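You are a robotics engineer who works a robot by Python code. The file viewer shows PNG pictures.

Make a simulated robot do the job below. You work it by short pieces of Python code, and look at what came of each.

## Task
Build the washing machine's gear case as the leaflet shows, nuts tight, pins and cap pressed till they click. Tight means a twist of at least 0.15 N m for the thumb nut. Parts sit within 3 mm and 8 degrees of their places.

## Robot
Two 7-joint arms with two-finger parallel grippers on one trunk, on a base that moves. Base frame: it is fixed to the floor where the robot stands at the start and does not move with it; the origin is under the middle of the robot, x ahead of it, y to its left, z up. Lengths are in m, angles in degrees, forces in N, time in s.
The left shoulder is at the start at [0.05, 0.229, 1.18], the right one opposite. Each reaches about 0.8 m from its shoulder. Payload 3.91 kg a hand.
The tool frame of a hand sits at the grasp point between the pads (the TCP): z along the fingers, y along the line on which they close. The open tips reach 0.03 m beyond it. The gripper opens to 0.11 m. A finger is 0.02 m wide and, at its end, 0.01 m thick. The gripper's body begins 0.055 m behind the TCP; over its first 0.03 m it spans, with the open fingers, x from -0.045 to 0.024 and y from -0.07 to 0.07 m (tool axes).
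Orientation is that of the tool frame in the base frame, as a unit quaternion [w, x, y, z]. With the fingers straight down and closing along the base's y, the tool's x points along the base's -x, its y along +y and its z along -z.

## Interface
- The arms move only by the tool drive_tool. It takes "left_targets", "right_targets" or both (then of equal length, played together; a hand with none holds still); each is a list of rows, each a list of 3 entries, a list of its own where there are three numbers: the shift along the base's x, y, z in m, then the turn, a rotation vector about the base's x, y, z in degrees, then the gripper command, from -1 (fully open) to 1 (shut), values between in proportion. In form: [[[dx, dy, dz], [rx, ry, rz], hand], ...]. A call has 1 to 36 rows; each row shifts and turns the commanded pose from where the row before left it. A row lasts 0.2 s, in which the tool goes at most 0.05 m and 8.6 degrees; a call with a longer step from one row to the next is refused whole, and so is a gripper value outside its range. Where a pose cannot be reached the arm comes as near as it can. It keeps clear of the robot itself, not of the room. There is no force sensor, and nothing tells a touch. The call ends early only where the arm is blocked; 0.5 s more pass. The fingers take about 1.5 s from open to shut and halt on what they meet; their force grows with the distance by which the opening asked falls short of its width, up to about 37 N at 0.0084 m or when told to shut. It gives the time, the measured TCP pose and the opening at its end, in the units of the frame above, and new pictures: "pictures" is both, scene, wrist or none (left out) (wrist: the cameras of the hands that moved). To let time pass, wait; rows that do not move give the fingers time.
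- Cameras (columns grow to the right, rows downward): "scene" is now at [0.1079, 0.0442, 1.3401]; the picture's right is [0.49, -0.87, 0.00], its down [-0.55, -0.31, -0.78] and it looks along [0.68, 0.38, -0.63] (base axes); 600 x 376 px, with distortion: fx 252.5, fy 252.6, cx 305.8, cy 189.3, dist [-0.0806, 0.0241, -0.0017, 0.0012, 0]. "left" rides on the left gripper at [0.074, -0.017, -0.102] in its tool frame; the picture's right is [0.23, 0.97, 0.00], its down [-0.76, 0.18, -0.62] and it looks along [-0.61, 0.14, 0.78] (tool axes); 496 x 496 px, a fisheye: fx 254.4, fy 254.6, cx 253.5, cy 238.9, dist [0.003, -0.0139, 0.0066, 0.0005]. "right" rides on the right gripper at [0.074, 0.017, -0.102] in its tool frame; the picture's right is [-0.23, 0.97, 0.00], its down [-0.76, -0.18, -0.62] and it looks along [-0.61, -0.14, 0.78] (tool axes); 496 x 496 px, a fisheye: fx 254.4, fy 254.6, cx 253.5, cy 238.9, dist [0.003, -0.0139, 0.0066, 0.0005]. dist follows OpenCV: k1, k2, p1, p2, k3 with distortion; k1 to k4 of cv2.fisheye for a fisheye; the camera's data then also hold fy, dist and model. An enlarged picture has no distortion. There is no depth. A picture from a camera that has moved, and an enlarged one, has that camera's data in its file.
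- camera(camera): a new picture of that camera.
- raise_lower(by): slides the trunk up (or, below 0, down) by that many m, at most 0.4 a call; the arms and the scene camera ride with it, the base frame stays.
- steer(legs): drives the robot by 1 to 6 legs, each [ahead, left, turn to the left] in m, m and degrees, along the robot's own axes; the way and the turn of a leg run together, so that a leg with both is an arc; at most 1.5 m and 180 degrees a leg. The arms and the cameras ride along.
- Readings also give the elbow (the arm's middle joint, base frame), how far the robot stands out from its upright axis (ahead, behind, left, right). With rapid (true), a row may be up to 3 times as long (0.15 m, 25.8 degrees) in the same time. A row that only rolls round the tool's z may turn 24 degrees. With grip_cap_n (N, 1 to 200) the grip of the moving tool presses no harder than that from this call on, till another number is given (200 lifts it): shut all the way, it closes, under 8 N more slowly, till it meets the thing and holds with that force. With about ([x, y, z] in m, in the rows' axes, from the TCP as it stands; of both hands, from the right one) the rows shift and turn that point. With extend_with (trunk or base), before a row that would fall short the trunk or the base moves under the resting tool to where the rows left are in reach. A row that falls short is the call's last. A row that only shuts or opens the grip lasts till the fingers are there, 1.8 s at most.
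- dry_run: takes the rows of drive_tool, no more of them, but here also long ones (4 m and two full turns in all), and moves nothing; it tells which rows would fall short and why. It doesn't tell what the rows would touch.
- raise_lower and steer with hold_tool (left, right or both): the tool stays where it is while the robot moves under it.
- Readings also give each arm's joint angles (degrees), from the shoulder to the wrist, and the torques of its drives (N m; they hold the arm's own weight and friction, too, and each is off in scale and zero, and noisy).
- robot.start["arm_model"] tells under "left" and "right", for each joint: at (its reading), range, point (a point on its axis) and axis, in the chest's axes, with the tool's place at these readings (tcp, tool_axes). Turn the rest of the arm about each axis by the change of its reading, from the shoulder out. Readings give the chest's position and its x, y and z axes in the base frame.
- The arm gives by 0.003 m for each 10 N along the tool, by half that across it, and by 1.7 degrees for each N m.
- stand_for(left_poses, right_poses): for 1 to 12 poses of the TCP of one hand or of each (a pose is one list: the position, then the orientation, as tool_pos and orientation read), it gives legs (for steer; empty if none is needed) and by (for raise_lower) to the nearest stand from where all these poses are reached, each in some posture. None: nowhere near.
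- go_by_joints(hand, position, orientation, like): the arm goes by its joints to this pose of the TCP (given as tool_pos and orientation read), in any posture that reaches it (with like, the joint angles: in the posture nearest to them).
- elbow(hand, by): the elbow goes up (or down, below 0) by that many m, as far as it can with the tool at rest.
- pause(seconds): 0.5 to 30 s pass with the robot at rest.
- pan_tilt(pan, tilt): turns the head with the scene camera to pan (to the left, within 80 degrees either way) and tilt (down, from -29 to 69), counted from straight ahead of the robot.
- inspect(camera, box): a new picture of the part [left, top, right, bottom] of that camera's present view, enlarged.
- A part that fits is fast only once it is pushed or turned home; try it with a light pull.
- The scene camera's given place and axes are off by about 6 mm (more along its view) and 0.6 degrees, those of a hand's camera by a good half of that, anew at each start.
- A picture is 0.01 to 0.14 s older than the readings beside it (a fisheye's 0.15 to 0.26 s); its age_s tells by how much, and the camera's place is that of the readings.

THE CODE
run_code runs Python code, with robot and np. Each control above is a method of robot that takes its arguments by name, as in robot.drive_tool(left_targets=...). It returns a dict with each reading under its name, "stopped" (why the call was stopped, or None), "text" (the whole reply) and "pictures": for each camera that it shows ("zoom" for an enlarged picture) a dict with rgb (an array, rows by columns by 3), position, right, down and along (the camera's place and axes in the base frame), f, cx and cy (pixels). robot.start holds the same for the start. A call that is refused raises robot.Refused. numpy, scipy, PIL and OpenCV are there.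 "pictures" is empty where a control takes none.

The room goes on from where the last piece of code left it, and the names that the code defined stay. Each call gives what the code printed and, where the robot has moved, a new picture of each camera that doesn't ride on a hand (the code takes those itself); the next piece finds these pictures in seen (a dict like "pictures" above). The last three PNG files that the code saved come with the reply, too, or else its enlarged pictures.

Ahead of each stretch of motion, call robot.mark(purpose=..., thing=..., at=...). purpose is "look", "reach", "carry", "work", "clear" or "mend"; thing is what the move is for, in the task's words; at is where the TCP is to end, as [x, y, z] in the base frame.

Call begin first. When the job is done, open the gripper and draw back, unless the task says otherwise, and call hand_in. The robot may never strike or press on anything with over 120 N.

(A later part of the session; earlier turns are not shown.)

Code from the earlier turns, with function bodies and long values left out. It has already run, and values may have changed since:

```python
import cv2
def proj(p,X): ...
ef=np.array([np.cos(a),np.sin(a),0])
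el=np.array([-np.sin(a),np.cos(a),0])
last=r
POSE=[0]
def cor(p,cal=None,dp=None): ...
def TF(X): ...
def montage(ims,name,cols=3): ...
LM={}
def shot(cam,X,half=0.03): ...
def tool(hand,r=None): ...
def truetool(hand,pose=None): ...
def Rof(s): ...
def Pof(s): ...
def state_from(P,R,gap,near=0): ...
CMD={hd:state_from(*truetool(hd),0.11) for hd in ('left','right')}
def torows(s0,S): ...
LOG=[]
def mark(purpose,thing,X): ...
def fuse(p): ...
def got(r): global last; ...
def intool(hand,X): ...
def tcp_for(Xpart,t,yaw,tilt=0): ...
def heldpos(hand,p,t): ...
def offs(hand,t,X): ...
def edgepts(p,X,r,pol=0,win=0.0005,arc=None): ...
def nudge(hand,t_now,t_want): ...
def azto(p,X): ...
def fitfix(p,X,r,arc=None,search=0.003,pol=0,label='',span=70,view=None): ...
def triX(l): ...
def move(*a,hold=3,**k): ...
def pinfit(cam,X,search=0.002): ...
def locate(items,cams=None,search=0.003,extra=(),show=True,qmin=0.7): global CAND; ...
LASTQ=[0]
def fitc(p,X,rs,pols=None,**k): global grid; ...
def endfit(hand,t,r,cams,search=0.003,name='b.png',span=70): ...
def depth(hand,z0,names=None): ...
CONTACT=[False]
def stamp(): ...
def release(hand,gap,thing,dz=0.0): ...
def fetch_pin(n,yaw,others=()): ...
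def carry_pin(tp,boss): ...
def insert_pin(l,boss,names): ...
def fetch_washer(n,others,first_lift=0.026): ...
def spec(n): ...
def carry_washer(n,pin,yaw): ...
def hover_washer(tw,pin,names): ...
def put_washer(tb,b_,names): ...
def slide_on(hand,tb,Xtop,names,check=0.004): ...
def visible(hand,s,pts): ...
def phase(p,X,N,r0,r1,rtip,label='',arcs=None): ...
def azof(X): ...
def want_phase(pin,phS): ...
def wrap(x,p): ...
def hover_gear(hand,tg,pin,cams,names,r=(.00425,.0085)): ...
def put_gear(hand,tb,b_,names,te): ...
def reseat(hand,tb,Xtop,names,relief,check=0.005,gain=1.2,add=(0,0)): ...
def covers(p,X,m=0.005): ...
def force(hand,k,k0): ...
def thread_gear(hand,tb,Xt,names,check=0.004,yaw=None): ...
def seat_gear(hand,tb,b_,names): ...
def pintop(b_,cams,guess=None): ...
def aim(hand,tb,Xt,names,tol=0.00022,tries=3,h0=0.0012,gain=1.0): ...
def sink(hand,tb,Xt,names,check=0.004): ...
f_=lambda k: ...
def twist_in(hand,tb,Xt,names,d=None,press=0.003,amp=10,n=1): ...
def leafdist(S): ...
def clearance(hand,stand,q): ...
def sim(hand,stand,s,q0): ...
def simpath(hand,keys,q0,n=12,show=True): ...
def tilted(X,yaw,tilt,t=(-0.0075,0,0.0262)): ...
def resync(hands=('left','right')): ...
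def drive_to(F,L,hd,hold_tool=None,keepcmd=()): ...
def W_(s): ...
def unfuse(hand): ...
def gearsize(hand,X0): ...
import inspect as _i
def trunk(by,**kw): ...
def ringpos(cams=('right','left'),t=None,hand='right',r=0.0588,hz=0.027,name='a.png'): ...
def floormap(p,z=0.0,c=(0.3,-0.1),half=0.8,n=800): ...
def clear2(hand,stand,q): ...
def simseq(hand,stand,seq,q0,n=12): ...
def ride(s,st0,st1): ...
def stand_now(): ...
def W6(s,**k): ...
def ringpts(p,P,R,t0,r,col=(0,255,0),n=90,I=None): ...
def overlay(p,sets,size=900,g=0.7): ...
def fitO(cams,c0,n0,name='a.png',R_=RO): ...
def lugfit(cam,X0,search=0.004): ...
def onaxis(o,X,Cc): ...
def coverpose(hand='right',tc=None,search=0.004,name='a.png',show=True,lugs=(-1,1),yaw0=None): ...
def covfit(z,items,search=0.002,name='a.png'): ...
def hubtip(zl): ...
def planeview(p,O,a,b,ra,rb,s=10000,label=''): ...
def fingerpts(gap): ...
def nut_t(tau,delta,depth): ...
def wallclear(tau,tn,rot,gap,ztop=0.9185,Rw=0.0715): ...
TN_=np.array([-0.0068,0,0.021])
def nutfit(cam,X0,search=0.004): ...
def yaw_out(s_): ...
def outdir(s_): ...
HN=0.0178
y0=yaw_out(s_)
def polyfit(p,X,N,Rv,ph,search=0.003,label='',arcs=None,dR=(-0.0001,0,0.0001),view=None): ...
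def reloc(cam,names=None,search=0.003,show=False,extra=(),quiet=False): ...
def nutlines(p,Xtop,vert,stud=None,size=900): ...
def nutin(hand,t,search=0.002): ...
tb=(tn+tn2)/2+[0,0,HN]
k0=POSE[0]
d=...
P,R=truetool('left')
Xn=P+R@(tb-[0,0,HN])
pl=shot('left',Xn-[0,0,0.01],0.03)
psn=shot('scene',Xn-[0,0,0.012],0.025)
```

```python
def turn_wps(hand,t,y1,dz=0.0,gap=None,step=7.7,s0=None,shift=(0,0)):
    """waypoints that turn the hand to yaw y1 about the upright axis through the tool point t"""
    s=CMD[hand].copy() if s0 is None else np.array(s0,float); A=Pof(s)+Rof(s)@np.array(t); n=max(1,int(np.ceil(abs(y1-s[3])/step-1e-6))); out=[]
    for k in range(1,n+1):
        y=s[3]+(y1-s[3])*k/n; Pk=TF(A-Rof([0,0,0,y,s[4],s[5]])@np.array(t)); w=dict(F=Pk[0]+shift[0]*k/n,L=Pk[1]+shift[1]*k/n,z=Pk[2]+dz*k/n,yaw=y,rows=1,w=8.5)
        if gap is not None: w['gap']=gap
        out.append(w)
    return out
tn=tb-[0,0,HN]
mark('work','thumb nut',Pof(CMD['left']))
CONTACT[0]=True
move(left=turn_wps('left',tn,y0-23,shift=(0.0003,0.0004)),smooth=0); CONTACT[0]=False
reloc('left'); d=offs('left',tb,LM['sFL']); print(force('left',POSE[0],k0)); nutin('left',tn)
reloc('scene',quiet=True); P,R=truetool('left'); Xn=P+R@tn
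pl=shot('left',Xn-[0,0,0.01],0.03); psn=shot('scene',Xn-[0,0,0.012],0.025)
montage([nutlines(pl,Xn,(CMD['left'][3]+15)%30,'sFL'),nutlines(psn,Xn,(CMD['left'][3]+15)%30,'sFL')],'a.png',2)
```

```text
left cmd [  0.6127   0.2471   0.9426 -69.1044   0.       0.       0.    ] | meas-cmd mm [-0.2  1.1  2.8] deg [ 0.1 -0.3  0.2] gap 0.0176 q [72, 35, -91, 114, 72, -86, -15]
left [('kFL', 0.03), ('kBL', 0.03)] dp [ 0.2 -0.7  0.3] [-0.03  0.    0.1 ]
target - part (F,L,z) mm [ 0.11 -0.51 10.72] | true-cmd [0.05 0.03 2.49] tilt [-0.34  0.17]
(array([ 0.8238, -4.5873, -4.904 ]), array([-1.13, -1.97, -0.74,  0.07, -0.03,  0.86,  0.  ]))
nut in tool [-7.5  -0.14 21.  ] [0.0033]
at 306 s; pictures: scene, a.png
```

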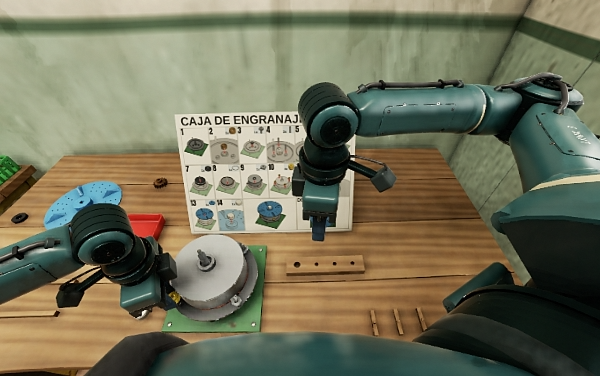

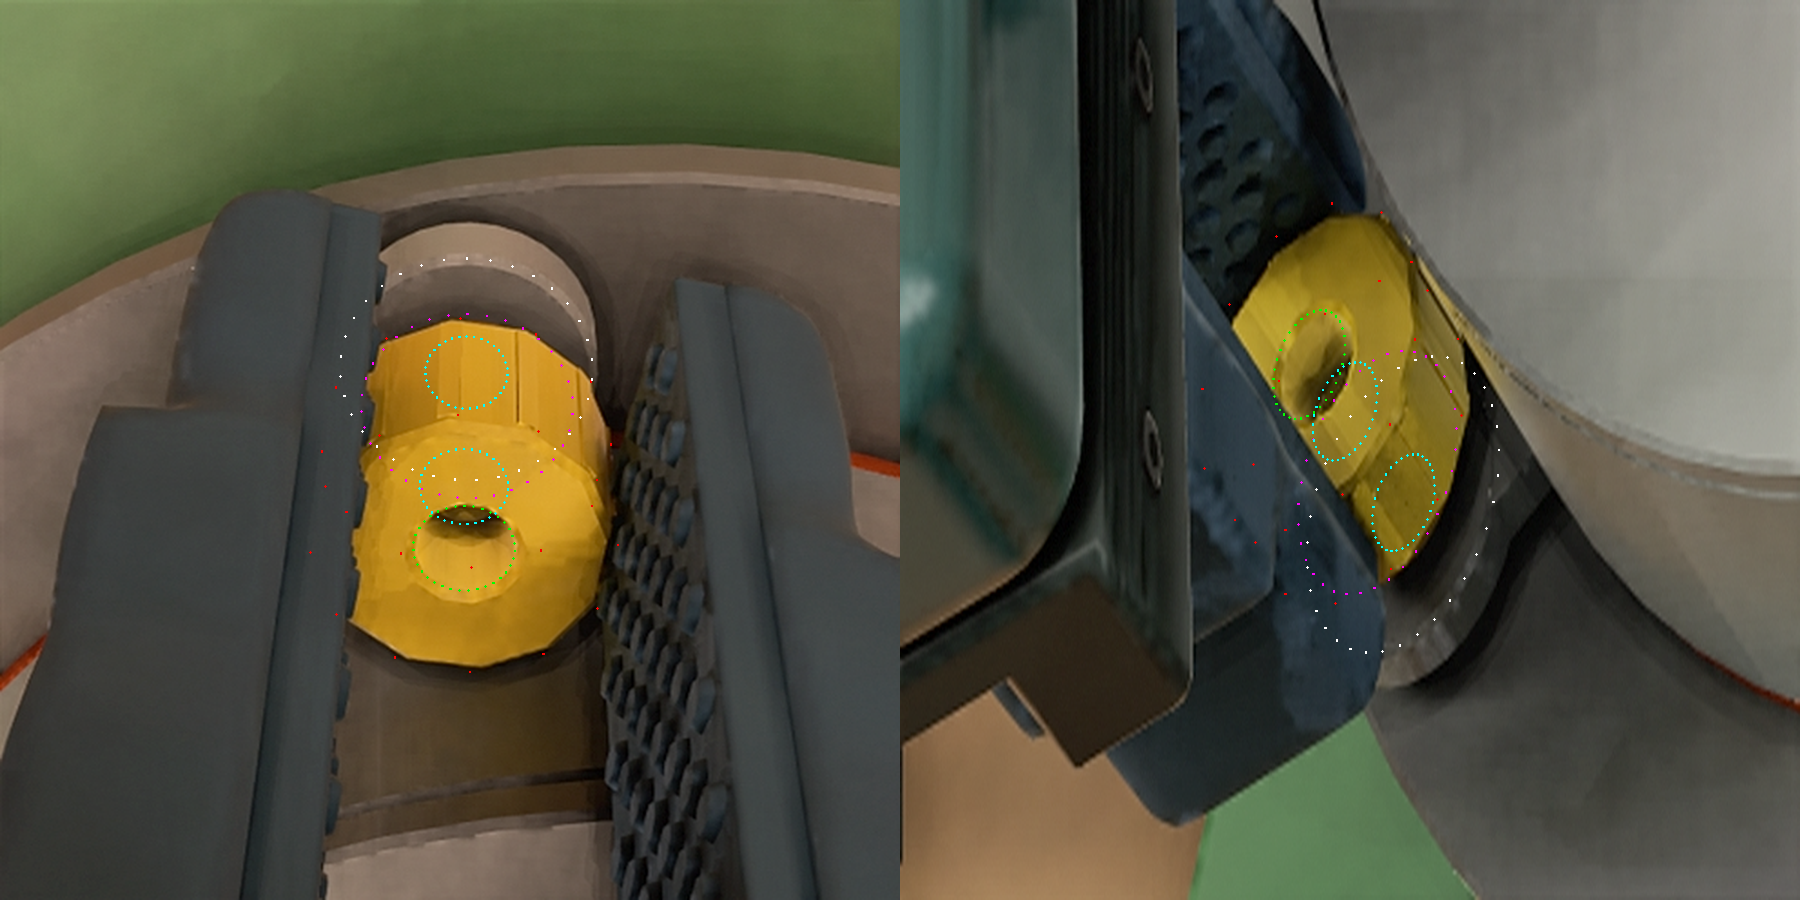

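```python
def nutz(hand,stud,zguess,show=True,name='a.png'):
    """height and phase of a nut on its stud, from the hand camera"""
    X0=np.r_[LM[stud][:2],zguess]; p=shot(hand,X0,0.017); X,rr,ov=fitc(p,X0,[0.0033],[0],search=0.0025,win=0.0003); q=LASTQ[0]; o=cor(p)['position']; Y,t=onaxis(o,X,X0)
    best=None
    az=azto(p,X)+180
    for ph in np.arange(0,30,2.0):
        a=np.radians(ph+15+30*np.arange(12)); sel=[k for k in a if abs((np.degrees(k)-az+180)%360-180)<50]; sc=0
        for k in sel:
            u=np.cos(k)*ef+np.sin(k)*el; w=np.cross([0,0,1],u); pts=np.array([Y+u*r_+w*t_ for r_ in (0.0093,0.0099) for t_ in np.linspace(-0.0024,0.0024,7)])
            uv=proj(cor(p),pts).astype(np.float32); g=cv2.remap(p['rgb'].astype(np.float32),uv[None,:,0],uv[None,:,1],1)[0]; yl=g[:,0]+g[:,1]-2*g[:,2]; sc+=(yl[:7]-yl[7:]).mean()/len(sel)
        if best is None or sc>best[0]: best=(sc,ph)
    print('nut top z %.5f'%Y[2],'off',((TF(Y)-TF(X0))[:2]*1000).round(2),'r %.2f q %.2f'%(rr[0]*t*1000,q),'vertex %.0f'%best[1],'in tool',(intool(hand,Y)*1000).round(2))
    if show: montage([nutlines(shot(hand,Y-[0,0,0.008],0.028),Y,best[1],stud,700)],name,1)
    return Y
GO=0.0238; GC=0.0148
def strokes(hand,stud,n,A,amp=23,sink=0.0007,per=0.0,gc=GC,end_open=True,**kw):
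    """n clockwise strokes about the upright axis through A (commanded coordinates); the hand starts open at +amp"""
    y0=yaw_out(stud); y0+=360*round((CMD[hand][3]-y0)/360); rows=[]; s0=CMD[hand].copy()
    def st(y,z,g): return np.r_[TF(np.r_[A[:2],z]-Rof([0,0,0,y,0,0])@TN_),y,0,0,g]
    m=int(np.ceil(2*amp/8.3)); z=A[2]
    for i in range(n):
        rows.append(st(y0+amp,z,gc))
        rows+=[st(y0+amp-2*amp*k/m,z-(sink+per)*k/m,gc) for k in range(1,m+1)]; rows.append(rows[-1].copy()); z-=per
        if i<n-1 or end_open:
            rows.append(st(y0-amp,z-sink,GO)); rows+=[st(y0-amp+2*amp*k/m,z-sink+sink*k/m,GO) for k in range(1,m+1)]; rows.append(rows[-1].copy())
    rows+=[rows[-1].copy()]*2; rows=np.array(rows); CONTACT[0]=True; L_=2*(2*m+4)
    i=0
    while i<len(rows):
        j=len(rows) if len(rows)-i<=36 else i+L_
        r=robot.drive_tool(**{hand+'_targets':torows(CMD[hand],rows[i:j])},**kw); got(r); LOG.append(r['text']); CMD[hand]=rows[j-1].copy(); i=j
        if r['stopped']: print('STOPPED',r['stopped']); break
    CONTACT[0]=False; print('t',r['time_s'],'gap',r[hand+'_finger_gap'],'tq7',r[hand+'_joint torques'][6]); return np.r_[A[:2],z]
P,R=truetool('left'); Xn=P+R@tn; print(TF(Xn))
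A=np.r_[LM['sFL'][:2],Xn[2]-0.0003]-(0.0002*ef)
CONTACT[0]=True
move(left=[dict(dz=0.002,rows=1),dict(gap=GO,rows=1)],smooth=0,hold=0,quiet=True,grip_cap_n=200)
wps=turn_wps('left',tn,y0+23,gap=GO); Pe=TF(A-Rof([0,0,0,y0+23,0,0])@TN_); dd=Pe-np.array([wps[-1][k] for k in 'FLz'])
for i,w in enumerate(wps):
    for j,k in enumerate('FLz'): w[k]+=dd[j]*(i+1)/len(wps)
print(dd); move(left=wps,smooth=0); CONTACT[0]=False; kopen=POSE[0]
reloc('left'); Y0=nutz('left','sFL',Xn[2])
```

```text
[0.6153 0.2401 0.9241]
[ 0.0007 -0.0007  0.0001]
left cmd [  0.609    0.2424   0.9448 -23.1044   0.       0.       0.0238] | meas-cmd mm [ 1.  -0.2  0.2] deg [ 0.3 -0.5  0.1] gap 0.0235 q [67, 34, -86, 114, 69, -90, 31]
left [('kFL', 0.01), ('kFR', 0.04), ('sFR', 0.05)] dp [-0.9 -0.7 -0.2] [ 0.04 -0.01 -0.  ]
nut top z 0.92317 off [0.02 0.11] r 3.32 q 0.91 vertex 10 in tool [-7.19  1.17 21.39]
at 309 s; pictures: scene, a.png
```

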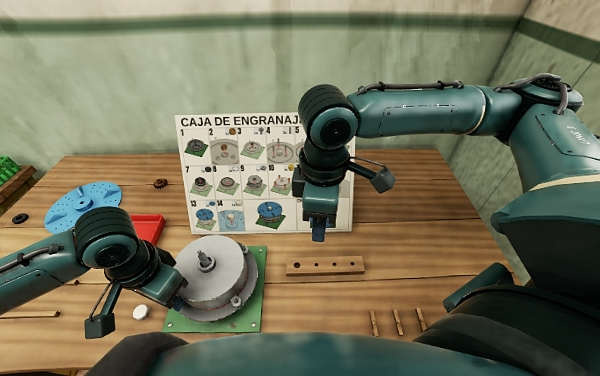

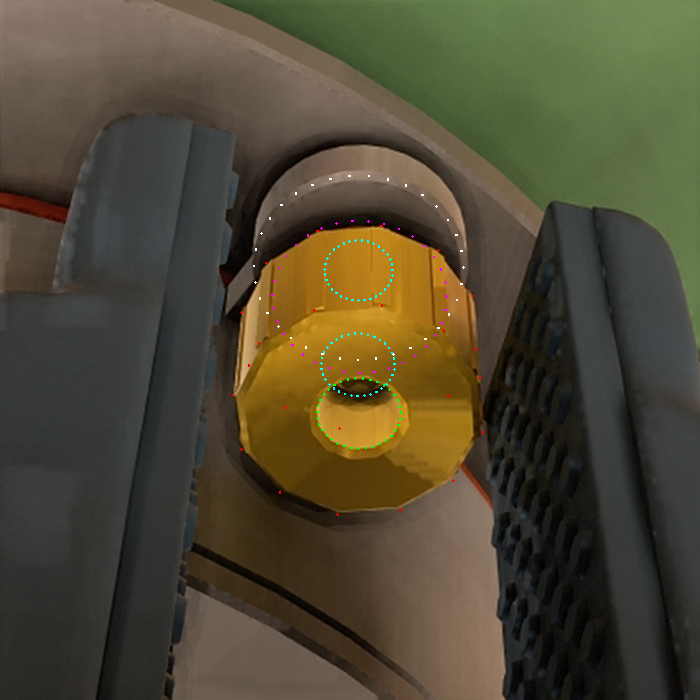

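```python
A=A+0.0003*ef+0.0007*el
A=strokes('left','sFL',4,A)
reloc('left'); Y1=nutz('left','sFL',Y0[2]-0.0005); print((Y1[2]-Y0[2])*1000)
```

```text
t 324.7 gap 0.0238 tq7 -0.03
left [('kFL', 0.02), ('kFR', 0.03), ('sFR', 0.03)] dp [-0.3 -0.2  0.3] [ 0.02 -0.01  0.04]
nut top z 0.92264 off [0.02 0.08] r 3.32 q 0.97 vertex 12 in tool [-6.93 -0.54 22.84]
-0.5322443570130453
at 325 s; pictures: scene, a.png
```

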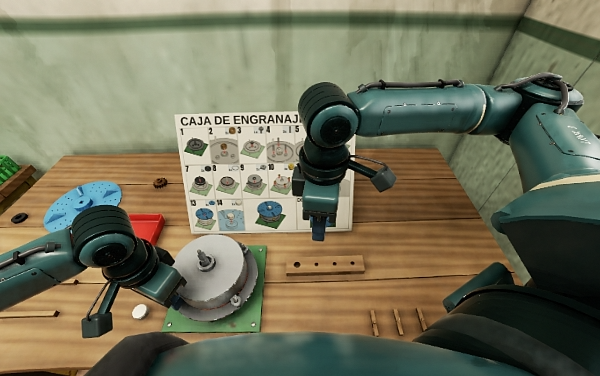

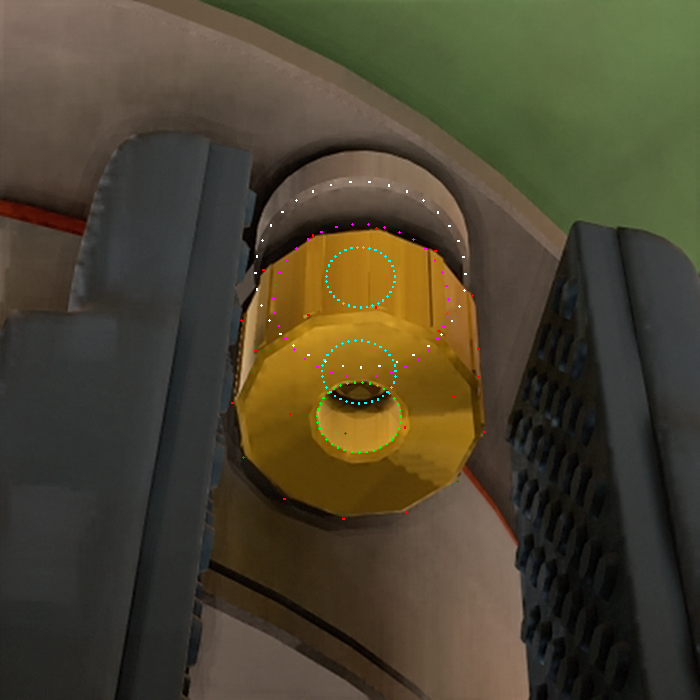

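```python
def sfr(stud,A,x,y,z,g,dyaw=0):
    """state with the TCP x outward and y along the tool's y from the axis A"""
    u=outdir(stud); w=np.cross(u,[0,0,1]); return np.r_[TF(np.r_[A[:2],z]+x*u+y*w),yaw_out(stud)+dyaw,0,0,g]
def runrows(hand,rows,chunk=36,**kw):
    rows=np.array(rows); rows[:,3]+=360*np.round((CMD[hand][3]-rows[0,3])/360); CONTACT[0]=True; i=0
    while i<len(rows):
        j=len(rows) if len(rows)-i<=36 else i+chunk
        r=robot.drive_tool(**{hand+'_targets':torows(CMD[hand],rows[i:j])},**kw); got(r); LOG.append(r['text']); CMD[hand]=rows[j-1].copy(); i=j
        if r['stopped']: print('STOPPED',r['stopped']); break
    CONTACT[0]=False; print('t',r['time_s'],'gap',r[hand+'_finger_gap']); return r
def loops(stud,A,n,ztop,xin=0.0183,per=0.00026,Y=0.009):
    rows=[]
    for i in range(n):
        z=ztop-per*i+0.0185
        for x,y in ((xin,-Y),(xin,-Y/3),(xin,Y/3),(xin,Y),(0.0222,Y+0.0005),(0.0228,0),(0.0222,-Y-0.0005)): rows.append(sfr(stud,A,x,y,z,0))
    return rows
A0_=LM['sFL'].copy(); zt=Y1[2]; z_=zt+0.0185
rows=[sfr('sFL',A,0.012,-0.0035,zt+0.020,GO,15.5),sfr('sFL',A,0.018,-0.003,z_,GO,7.8),sfr('sFL',A,0.0235,-0.002,z_,GO,0),sfr('sFL',A,0.0235,-0.005,z_,0.0),sfr('sFL',A,0.0225,-0.0095,z_,0.0)]
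print(CMD['left'],rows[0],sfr('sFL',A,0.0068*np.cos(0.4),-0.0068*np.sin(0.4),z_,0,23))
rows+=loops('sFL',A0_,3,zt); rows+=[rows[-1]]*3
runrows('left',rows)
reloc('left'); reloc('scene',quiet=True); print((intool('left',np.r_[A0_[:2],zt])*1000).round(2))
X0=np.r_[A0_[:2],zt-0.0008]
montage([nutlines(shot(c_,X0-[0,0,0.008],0.03),X0,12,'sFL',800) for c_ in ('left','scene')],'a.png',2)
```

```text
[  0.6093   0.2431   0.9448 -23.1124   0.       0.       0.0238] [  0.6047   0.2466   0.9426 -30.6124   0.       0.       0.0238] [  0.6093   0.2431   0.9411 -23.1124   0.       0.       0.    ]
t 330.6 gap 0.0001
left [('kFL', 0.03), ('kFR', 0.02), ('kBL', 0.02)] dp [-0.7  0.2 -0.1] [ 0.05 -0.01  0.06]
[-21.81   9.45  17.97]
at 331 s; pictures: scene, a.png
```

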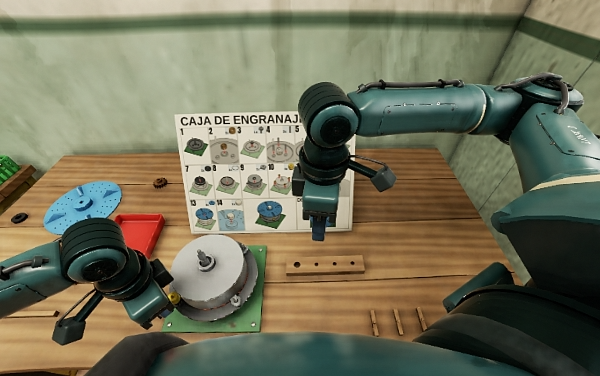

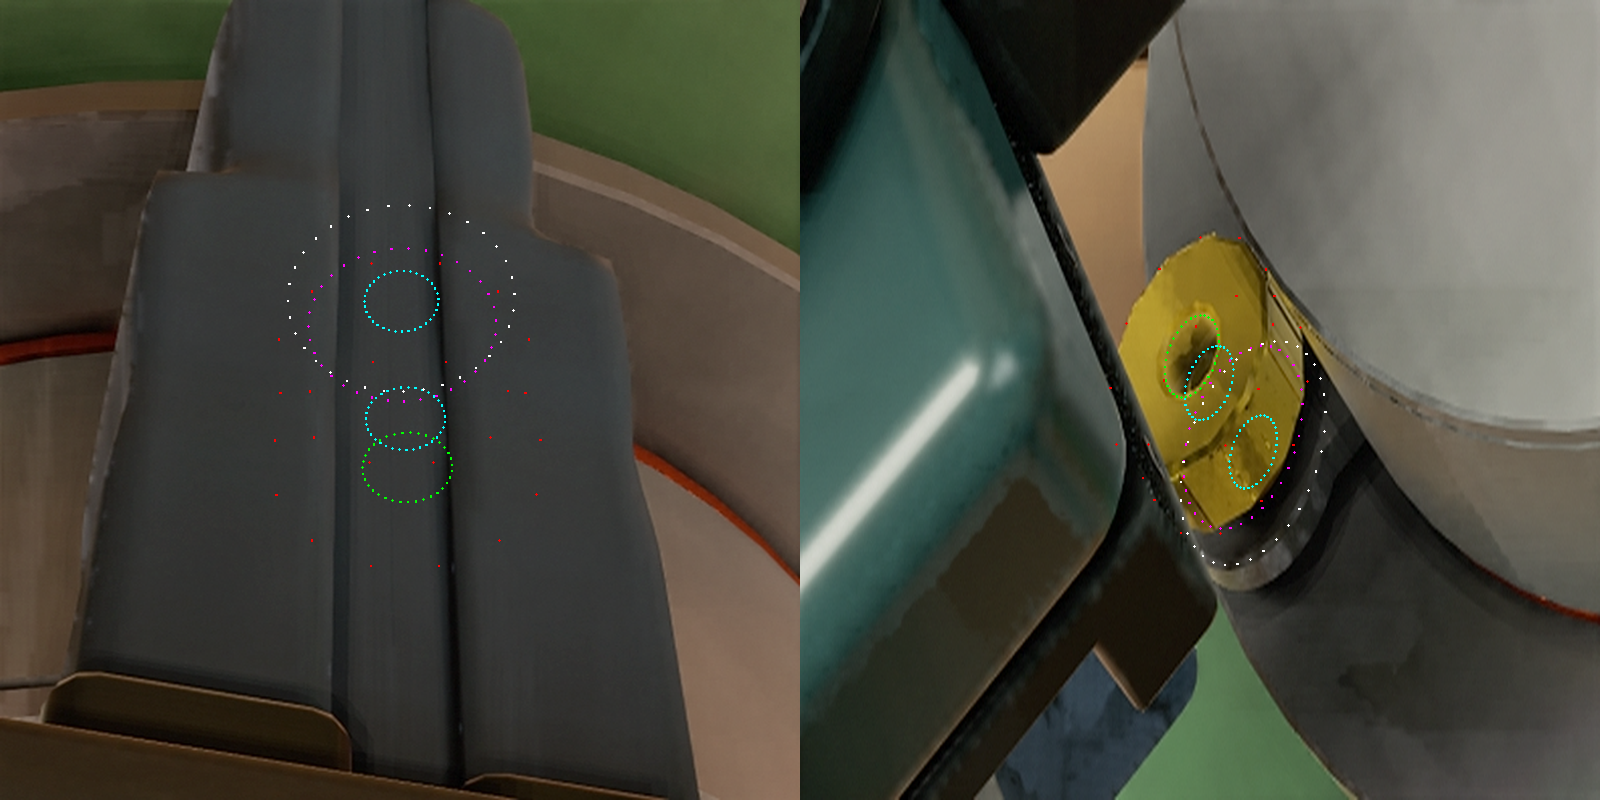

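```python
Ya=nutz('scene','sFL',zt-0.0005,show=False)
rows=loops('sFL',A0_,5,Ya[2]); rows+=[rows[-1]]; runrows('left',rows)
r=robot.pause(seconds=0.5); got(r)
reloc('scene',quiet=True); Yb=nutz('scene','sFL',Ya[2]-0.001); print((Yb[2]-Ya[2])*1000)
```

```text
Traceback (most recent call last):
  File "code164", line 12, in nutz
    print('nut top z %.5f'%Y[2],'off',((TF(Y)-TF(X0))[:2]*1000).round(2),'r %.2f q %.2f'%(rr[0]*t*1000,q),'vertex %.0f'%best[1],'in tool',(intool(hand,Y)*1000).round(2))
                                                                                                                                           ~~~~~~^^^^^^^^
  File "code31", line 76, in intool
    def intool(hand,X): P,R=truetool(hand); return R.T@(np.array(X)-P)
                            ~~~~~~~~^^^^^^
  File "code22", line 25, in truetool
    q=cor(f); qi=incam(f); R=camR(q).T@camR(qi); return q['position']-R@qi['position'],R
                 ~~~~~^^^
  File "code22", line 20, in incam
    c=CAL[p['cam']] if cal is None else cal; t,Rc=EXT[p['cam']]; q=dict(p)
                                                  ~~~^^^^^^^^^^
KeyError: 'scene'
at 331 s; pictures: 1762_zoom.png
```

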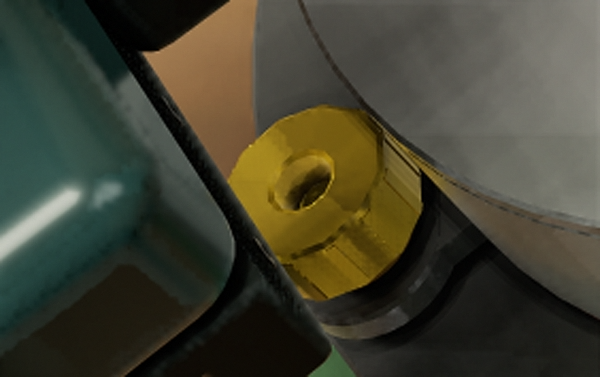

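```python
src=_i.getsource(nutz).replace("(intool(hand,Y)*1000).round(2)","(intool(hand,Y)*1000).round(2) if hand!='scene' else ''"); exec(src); NUTZSRC=src
Ya=nutz('scene','sFL',zt-0.0005)
```

```text
nut top z 0.92252 off [-0.02  0.02] r 3.30 q 0.81 vertex 4 in tool
at 331 s; pictures: a.png
```

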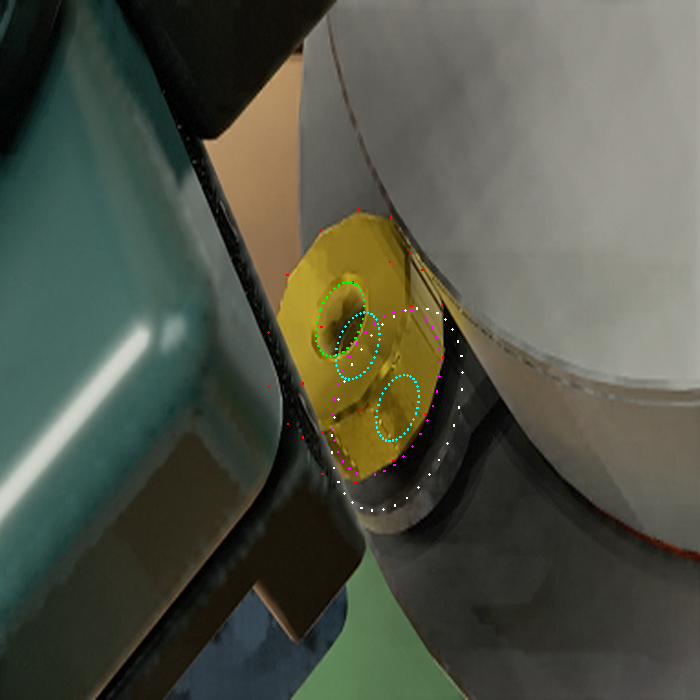

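```python
kf=POSE[0]; L1=loops('sFL',A0_,1,Ya[2]); runrows('left',L1[:2]+[L1[1]]*3)
reloc('left',quiet=True); print((intool('left',np.r_[A0_[:2],Ya[2]])*1000).round(2)); Fq=force('left',POSE[0],kf); print(TF(Fq[0]),Fq[1]); print(state_from(*truetool('left'),0)[3:6])
reloc('scene',quiet=True); nutz('scene','sFL',Ya[2])
```

```text
t 331.7 gap 0.0001
[-18.75   3.02  17.48]
[ 2.0005 -4.5182  0.4541] [ 1.61 -1.63  1.08 -0.32 -0.59  0.72  0.04]
[-46.0044  -0.5201   0.3024]
nut top z 0.92251 off [ 0.17 -0.14] r 3.19 q 0.77 vertex 28 in tool
at 332 s; pictures: scene, a.png
```

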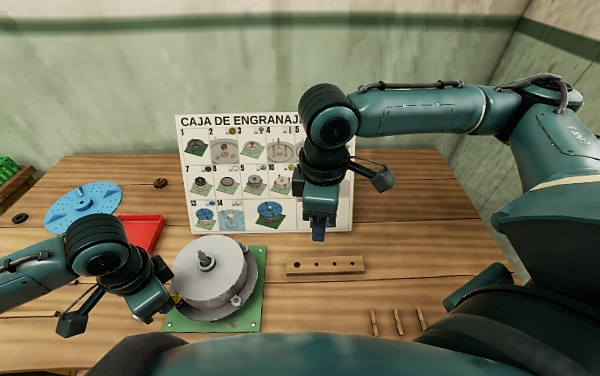

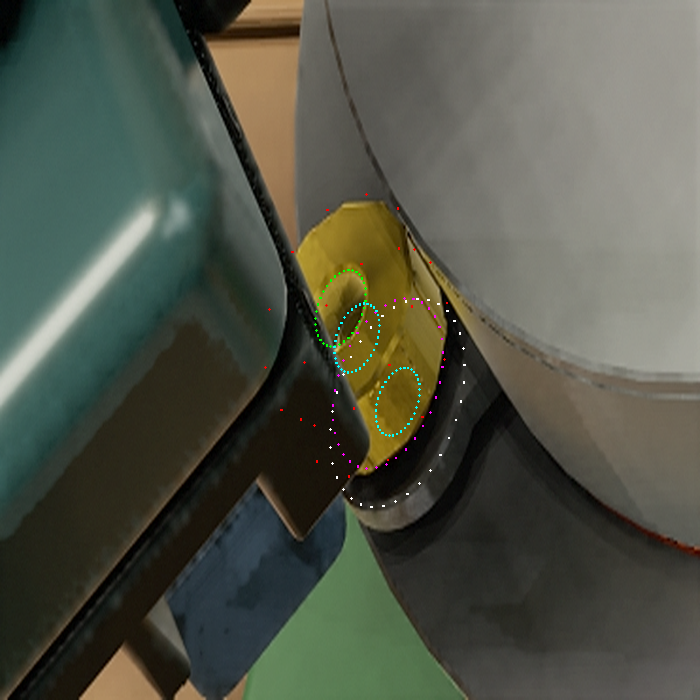

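```python
def loops(stud,A,n,ztop,xin=0.0171,xo=0.0213,per=0.00026,Y=0.009):
    rows=[]
    for i in range(n):
        z=ztop-per*i+0.0185
        for x,y in ((xin,-Y),(xin,-Y/3),(xin,Y/3),(xin,Y),(xo,Y+0.0005),(xo+0.0005,0),(xo-0.0005,-Y-0.0005)): rows.append(sfr(stud,A,x,y,z,0))
    return rows
rows=loops('sFL',A0_,4,Ya[2])[2:]; rows+=[rows[-1]]*3; runrows('left',rows)
reloc('scene',quiet=True); Yb=nutz('scene','sFL',Ya[2]-0.0008); print((Yb[2]-Ya[2])*1000)
reloc('left',quiet=True); print((intool('left',np.r_[A0_[:2],Yb[2]])*1000).round(2))
```

```text
t 337.6 gap 0.0001
nut top z 0.92202 off [-0.  0.] r 3.27 q 0.84 vertex 28 in tool 
-0.49964400055146907
[-19.88   8.1   18.09]
at 338 s; pictures: scene, a.png
```

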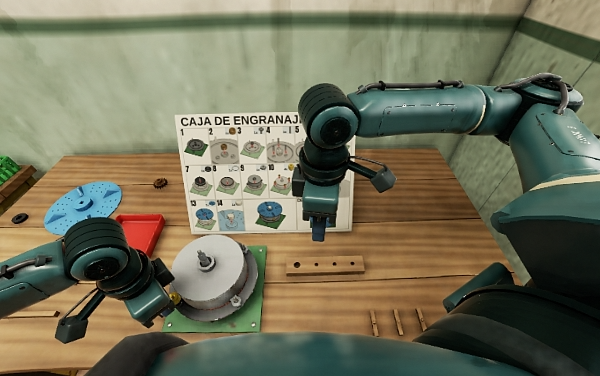

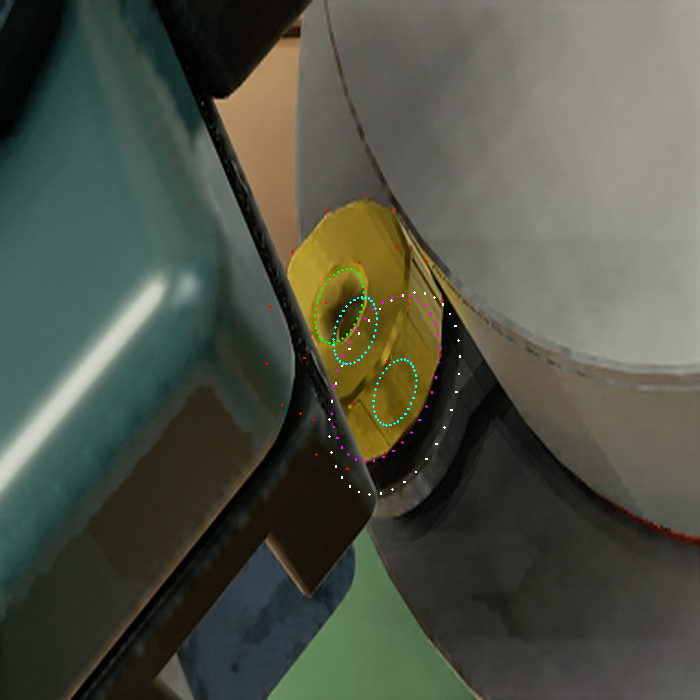

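```python
def loops(stud,A,n,ztop,xin=0.0171,xe=0.0159,xo=0.0215,per=0.0002,Y=0.0105):
    rows=[]
    for i in range(n):
        z=ztop-per*i+0.0185
        for x,y in ((xe,-Y),(xin,-Y/3),(xin,Y/3),(xe,Y),(xo,Y+0.0005),(xo+0.001,0),(xo-0.001,-Y-0.0005)): rows.append(sfr(stud,A,x,y,z,0))
    return rows
rows=loops('sFL',A0_,4,Yb[2]); rows+=[rows[-1]]*3; runrows('left',rows)
reloc('scene',quiet=True); Yc=nutz('scene','sFL',Yb[2]-0.0008); print((Yc[2]-Yb[2])*1000)
reloc('left',quiet=True); print((intool('left',np.r_[A0_[:2],Yb[2]])*1000).round(2))
```

```text
t 343.9 gap 0.0001
nut top z 0.91971 off [ 0.07 -0.05] r 2.87 q 0.77 vertex 2 in tool 
-2.315038722652485
[-19.57   8.96  17.38]
at 344 s; pictures: scene, a.png
```

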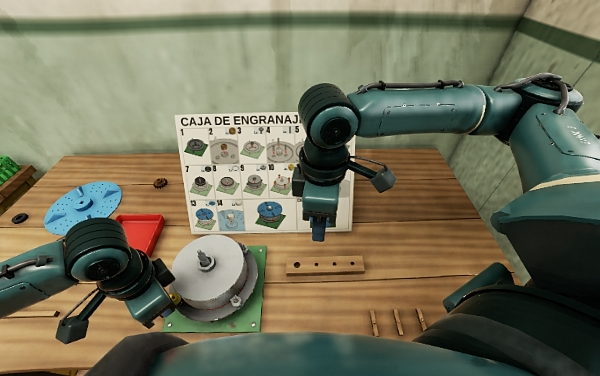

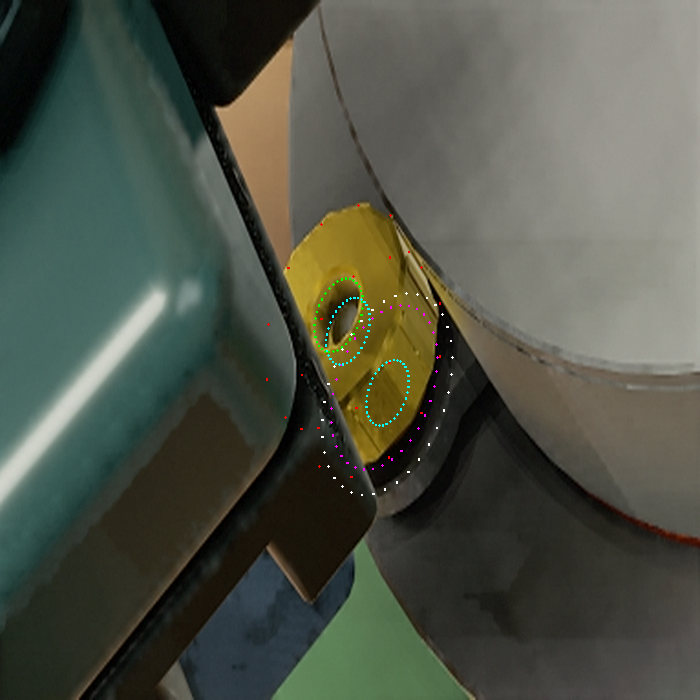

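```python
def nutz2(cam,stud,z0,z1,show=True,name='a.png',p=None):
    X0=np.r_[LM[stud][:2],(z0+z1)/2]; p=p or shot(cam,X0-[0,0,0.005],0.022); q=cor(p); az=azto(p,X0)
    sg=max(1.0,0.00012*p['f']/np.linalg.norm(X0-q['position'])); g=cv2.GaussianBlur(p['rgb'].astype(np.float32),(0,0),sg); gx=cv2.Sobel(g,-1,1,0)/8; gy=cv2.Sobel(g,-1,0,1)/8
    def E(Pa,Pb):
        a=proj(q,Pa); b=proj(q,Pb); t=b-a; t/=np.linalg.norm(t,axis=1)[:,None]; a=a.astype(np.float32)
        v=cv2.remap(gx,a[None,:,0],a[None,:,1],1)[0]*(-t[:,1:2])+cv2.remap(gy,a[None,:,0],a[None,:,1],1)[0]*t[:,0:1]; return np.sqrt(np.linalg.norm(v,axis=1))
    U=lambda a:np.outer(np.cos(np.radians(a)),ef)+np.outer(np.sin(np.radians(a)),el)
    th=np.arange(0,360,10.); zs_=np.arange(z0,z1,0.00005); phs=np.arange(0,30,1.5); S_=np.zeros((len(zs_),len(phs)))
    for j,ph in enumerate(phs):
        a=ph+15+30*np.arange(12); dd=np.abs((a-az+180)%360-180); pts=[];tan=[]
        for ak,dk in zip(a,dd):
            u=U([ak])[0]; w=U([ak+90])[0]
            for t_ in np.linspace(-0.002,0.002,5):
                if dk>100: pts.append(u*0.0096+w*t_); tan.append(w)
                if dk<80: pts.append(u*0.0096+w*t_+[0,0,-0.0125]); tan.append(w)
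        pts=np.vstack([pts,U(th)*0.0033]); tan=np.vstack([tan,U(th+90)]); Pa=(np.c_[np.tile(X0[:2],(len(zs_),1)),zs_][:,None]+pts).reshape(-1,3)
        S_[:,j]=E(Pa,Pa+np.tile(tan,(len(zs_),1))*0.0002).reshape(len(zs_),-1).mean(1)
    i,j=np.unravel_index(S_.argmax(),S_.shape); Y=np.r_[X0[:2],zs_[i]]; print(cam,stud,'nut z %.5f vertex %.1f q %.2f/%.2f'%(Y[2],phs[j],S_.max(),np.median(S_)))
    if show: montage([nutlines(p,Y,phs[j],stud,800)],name,1)
    return Y
Yc=nutz2('scene','sFL',0.918,0.9235)
```

```text
scene sFL nut z 0.92085 vertex 24.0 q 3.74/1.95
at 344 s; pictures: a.png
```

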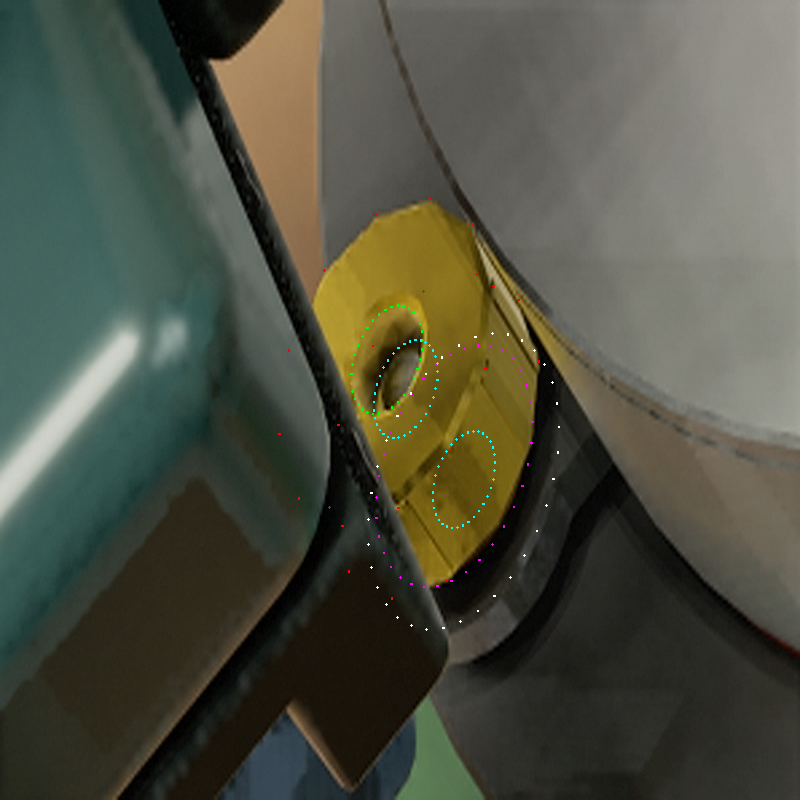

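```python
Yp=Yc
for n in (4,4,2):
    rows=loops('sFL',A0_,n,Yp[2],per=0.00029); rows+=[rows[-1]]*3; runrows('left',rows)
    reloc('scene',quiet=True); Yn=nutz2('scene','sFL',Yp[2]-0.002,Yp[2]+0.0005); dz=(Yp[2]-Yn[2]); print('sank',dz*1000); Yp=Yn
    if dz<0.00018*n: break
```

```text
t 350.2 gap 0.0001
scene sFL nut z 0.91980 vertex 16.5 q 4.41/3.29
sank 1.0500000000001064
t 356.5 gap 0.0001
scene sFL nut z 0.91905 vertex 15.0 q 4.28/3.11
sank 0.7500000000001394
t 360.0 gap 0.0001
scene sFL nut z 0.91905 vertex 4.5 q 4.33/3.01
sank 2.220446049250313e-13
at 360 s; pictures: scene, a.png
```

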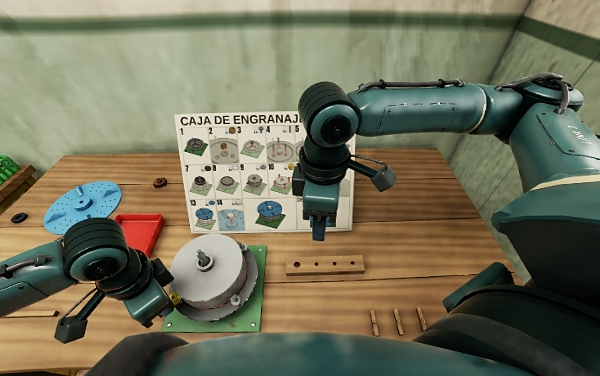

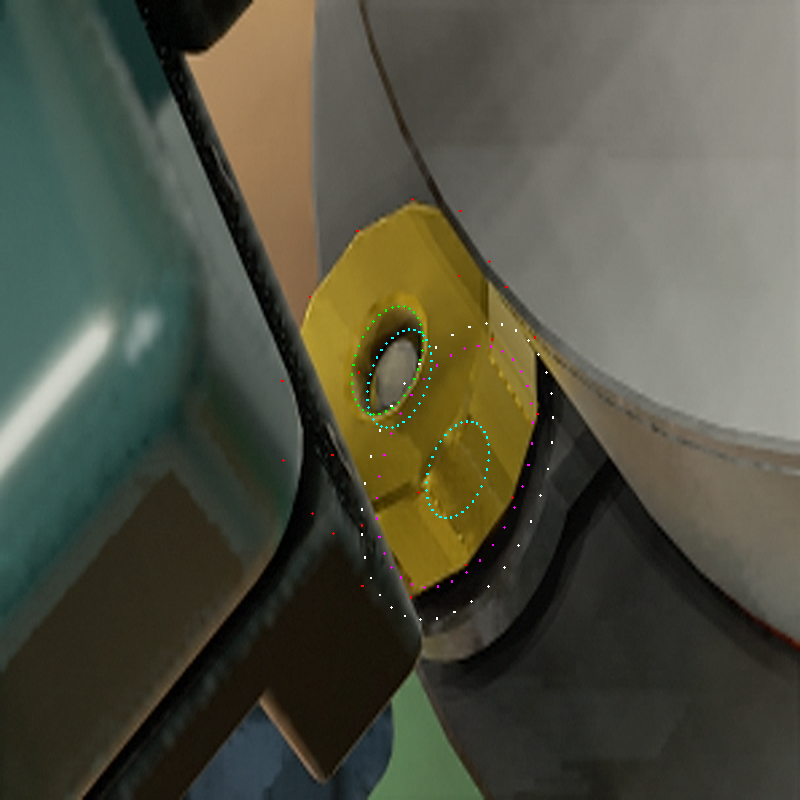

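```python
GO=0.0245
def hs(stud,A,dy,x,z,g): a=np.radians(dy); return sfr(stud,A,x*np.cos(a),-x*np.sin(a),z,g,dy)
def regrip_rows(stud,A,zt,amp=22):
    z=zt+0.0205
    return [sfr(stud,A,0.0235,-0.005,z-0.001,0.0),sfr(stud,A,0.0235,-0.002,z,GO,4),hs(stud,A,8,0.0215,z,GO),hs(stud,A,12,0.016,z,GO),hs(stud,A,17,0.0105,z,GO),hs(stud,A,amp,0.0068,z,GO)]
A=np.r_[LM['sFL'][:2],Yp[2]]
rows=regrip_rows('sFL',A,Yp[2]); rows+=[rows[-1]]*3; runrows('left',rows); kopen=POSE[0]
reloc('left',quiet=True); Y2=nutz2('left','sFL',Yp[2]-0.001,Yp[2]+0.001); print((intool('left',Y2)*1000).round(2),last['left_joint torques'])
```

```text
t 361.9 gap 0.0247
left sFL nut z 0.91900 vertex 4.5 q 4.26/2.90
[-6.64 -2.33 18.75] [10.88, -0.17, 6.56, 0.96, 0.06, 0.35, 0.01]
at 362 s; pictures: scene, a.png
```

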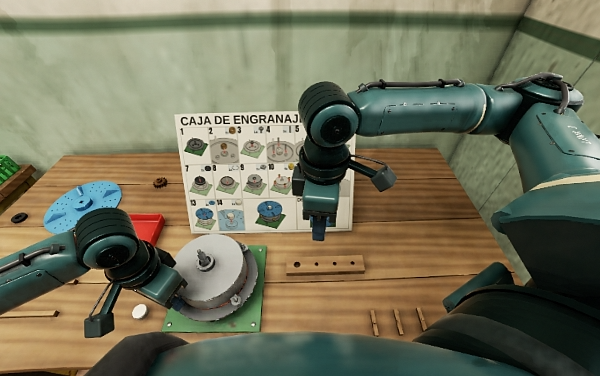

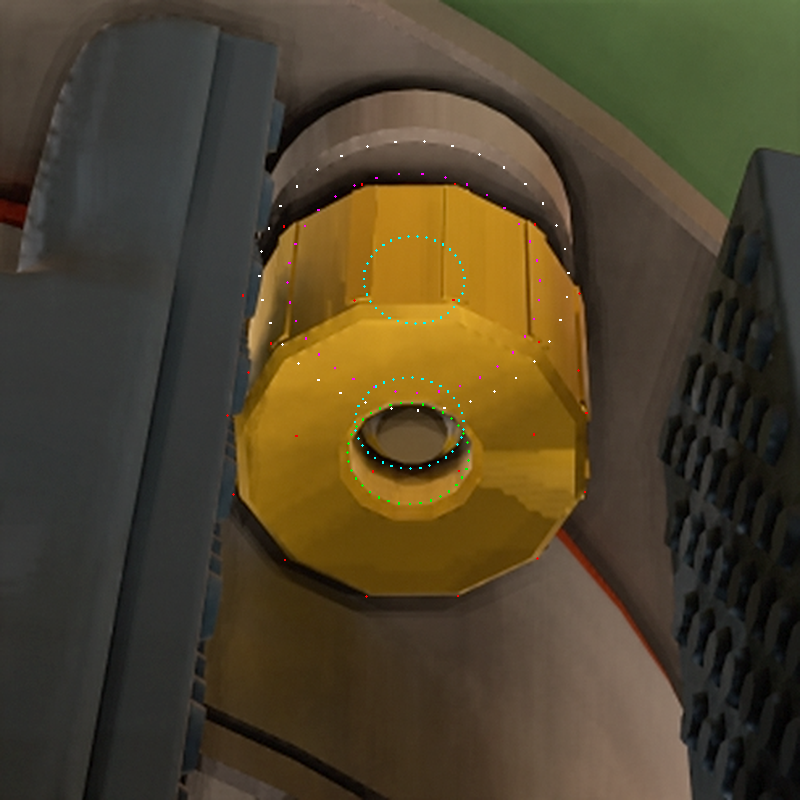

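```python
def tq(hand,k0,t=TN_):
    """torque about the nut's axis: the wrist's roll torque less what a side force at the nut adds"""
    Fb,dt=force(hand,POSE[0],k0); P,R=tool(hand); Ft=R.T@Fb; return dt[6],dt[6]-(t[0]*Ft[1]-t[1]*Ft[0]),Ft
z=Yp[2]+0.0212; A2=A-0.0006*np.cross(outdir('sFL'),[0,0,1])
rows=[hs('sFL',A2,22,0.0068,z,GO),hs('sFL',A2,22,0.0068,z,GC)]; rows+=[rows[-1]]; runrows('left',rows); print(tq('left',kopen))
for a0,a1 in ((22,7.4),(7.4,-7.4),(-7.4,-22)):
    rows=[hs('sFL',A2,(a0+a1)/2,0.0068,z,GC),hs('sFL',A2,a1,0.0068,z,GC)]; rows+=[rows[-1]]*2; runrows('left',rows)
    t7=tq('left',kopen); print(t7,state_from(*tool('left'),0)[3]-CMD['left'][3])
    reloc('left',quiet=True); Y3=nutz2('left','sFL',Yp[2]-0.001,Yp[2]+0.0005)
    if abs(t7[0])>0.3: break
```

```text
t 362.8 gap 0.0182
(np.float64(0.049999999999999996), np.float64(0.06656174528167653), array([-3.7931,  2.4356, -2.0462]))
t 363.9 gap 0.0187
(np.float64(-0.060000000000000005), np.float64(-0.015152540367809289), array([-1.8489,  6.5952, -3.4811])) -0.12257432909415655
left sFL nut z 0.91880 vertex 27.0 q 4.11/3.07
t 364.8 gap 0.0186
(np.float64(-0.02), np.float64(0.025126187095014425), array([-0.0458,  6.6362, -6.468 ])) 0.015777790557500282
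left sFL nut z 0.91890 vertex 18.0 q 4.05/3.18
t 365.7 gap 0.0186
(np.float64(-0.14), np.float64(-0.09528785118878033), array([-0.061 ,  6.5753, -5.7133])) 0.15155524999056524
left sFL nut z 0.91875 vertex 9.0 q 4.31/3.38
at 366 s; pictures: scene, a.png
```

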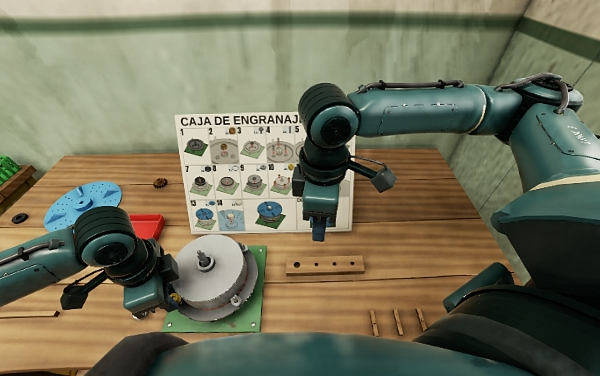

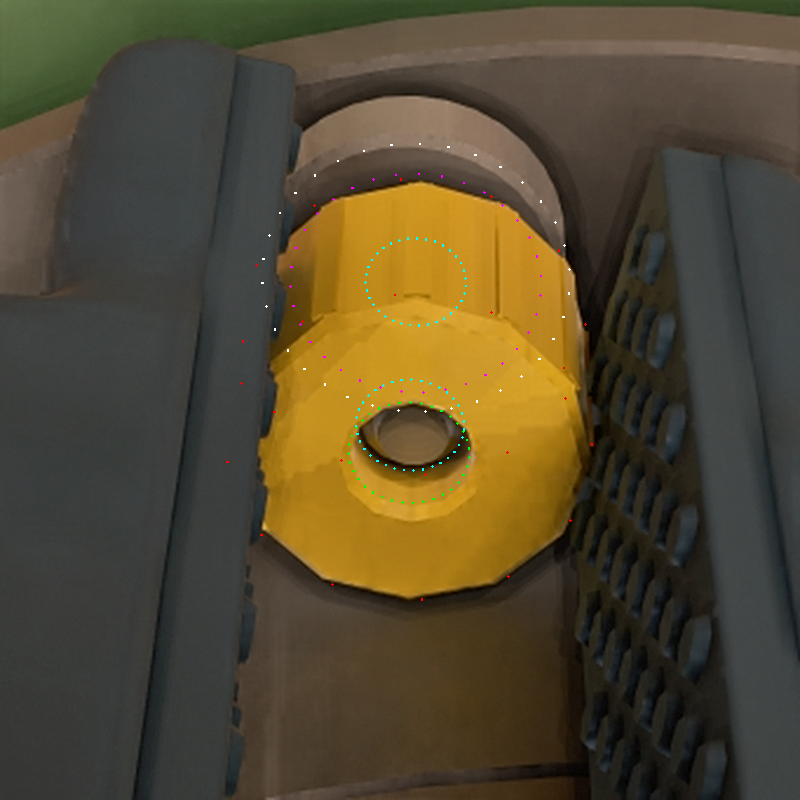

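```python
rr_=robot.camera(camera='left'); print([k for k in rr_ if k!='pictures'], rr_.get('left_joint torques'))
def back_rows(stud,A,z,a0=-22,amp=22):
    m=int(np.ceil((amp-a0)/8.3)); return [hs(stud,A,a0,0.0068,z,GO)]+[hs(stud,A,a0+(amp-a0)*k/m,0.0068,z,GO) for k in range(1,m+1)]
z=Yp[2]+0.0212; rows=back_rows('sFL',A,z); rows+=[rows[-1]]*3; runrows('left',rows); kopen=POSE[0]
reloc('left',quiet=True); Y2=nutz2('left','sFL',Yp[2]-0.001,Yp[2]+0.001); print((intool('left',Y2)*1000).round(2),last['left_joint torques'])
```

```text
['stopped', 'text', 'taken'] None
t 368.1 gap 0.0249
left sFL nut z 0.91885 vertex 4.5 q 4.44/2.94
[-7.07 -2.73 20.92] [11.28, 0.41, 6.69, 0.09, -0.49, 0.18, 0.02]
at 368 s; pictures: scene, a.png
```

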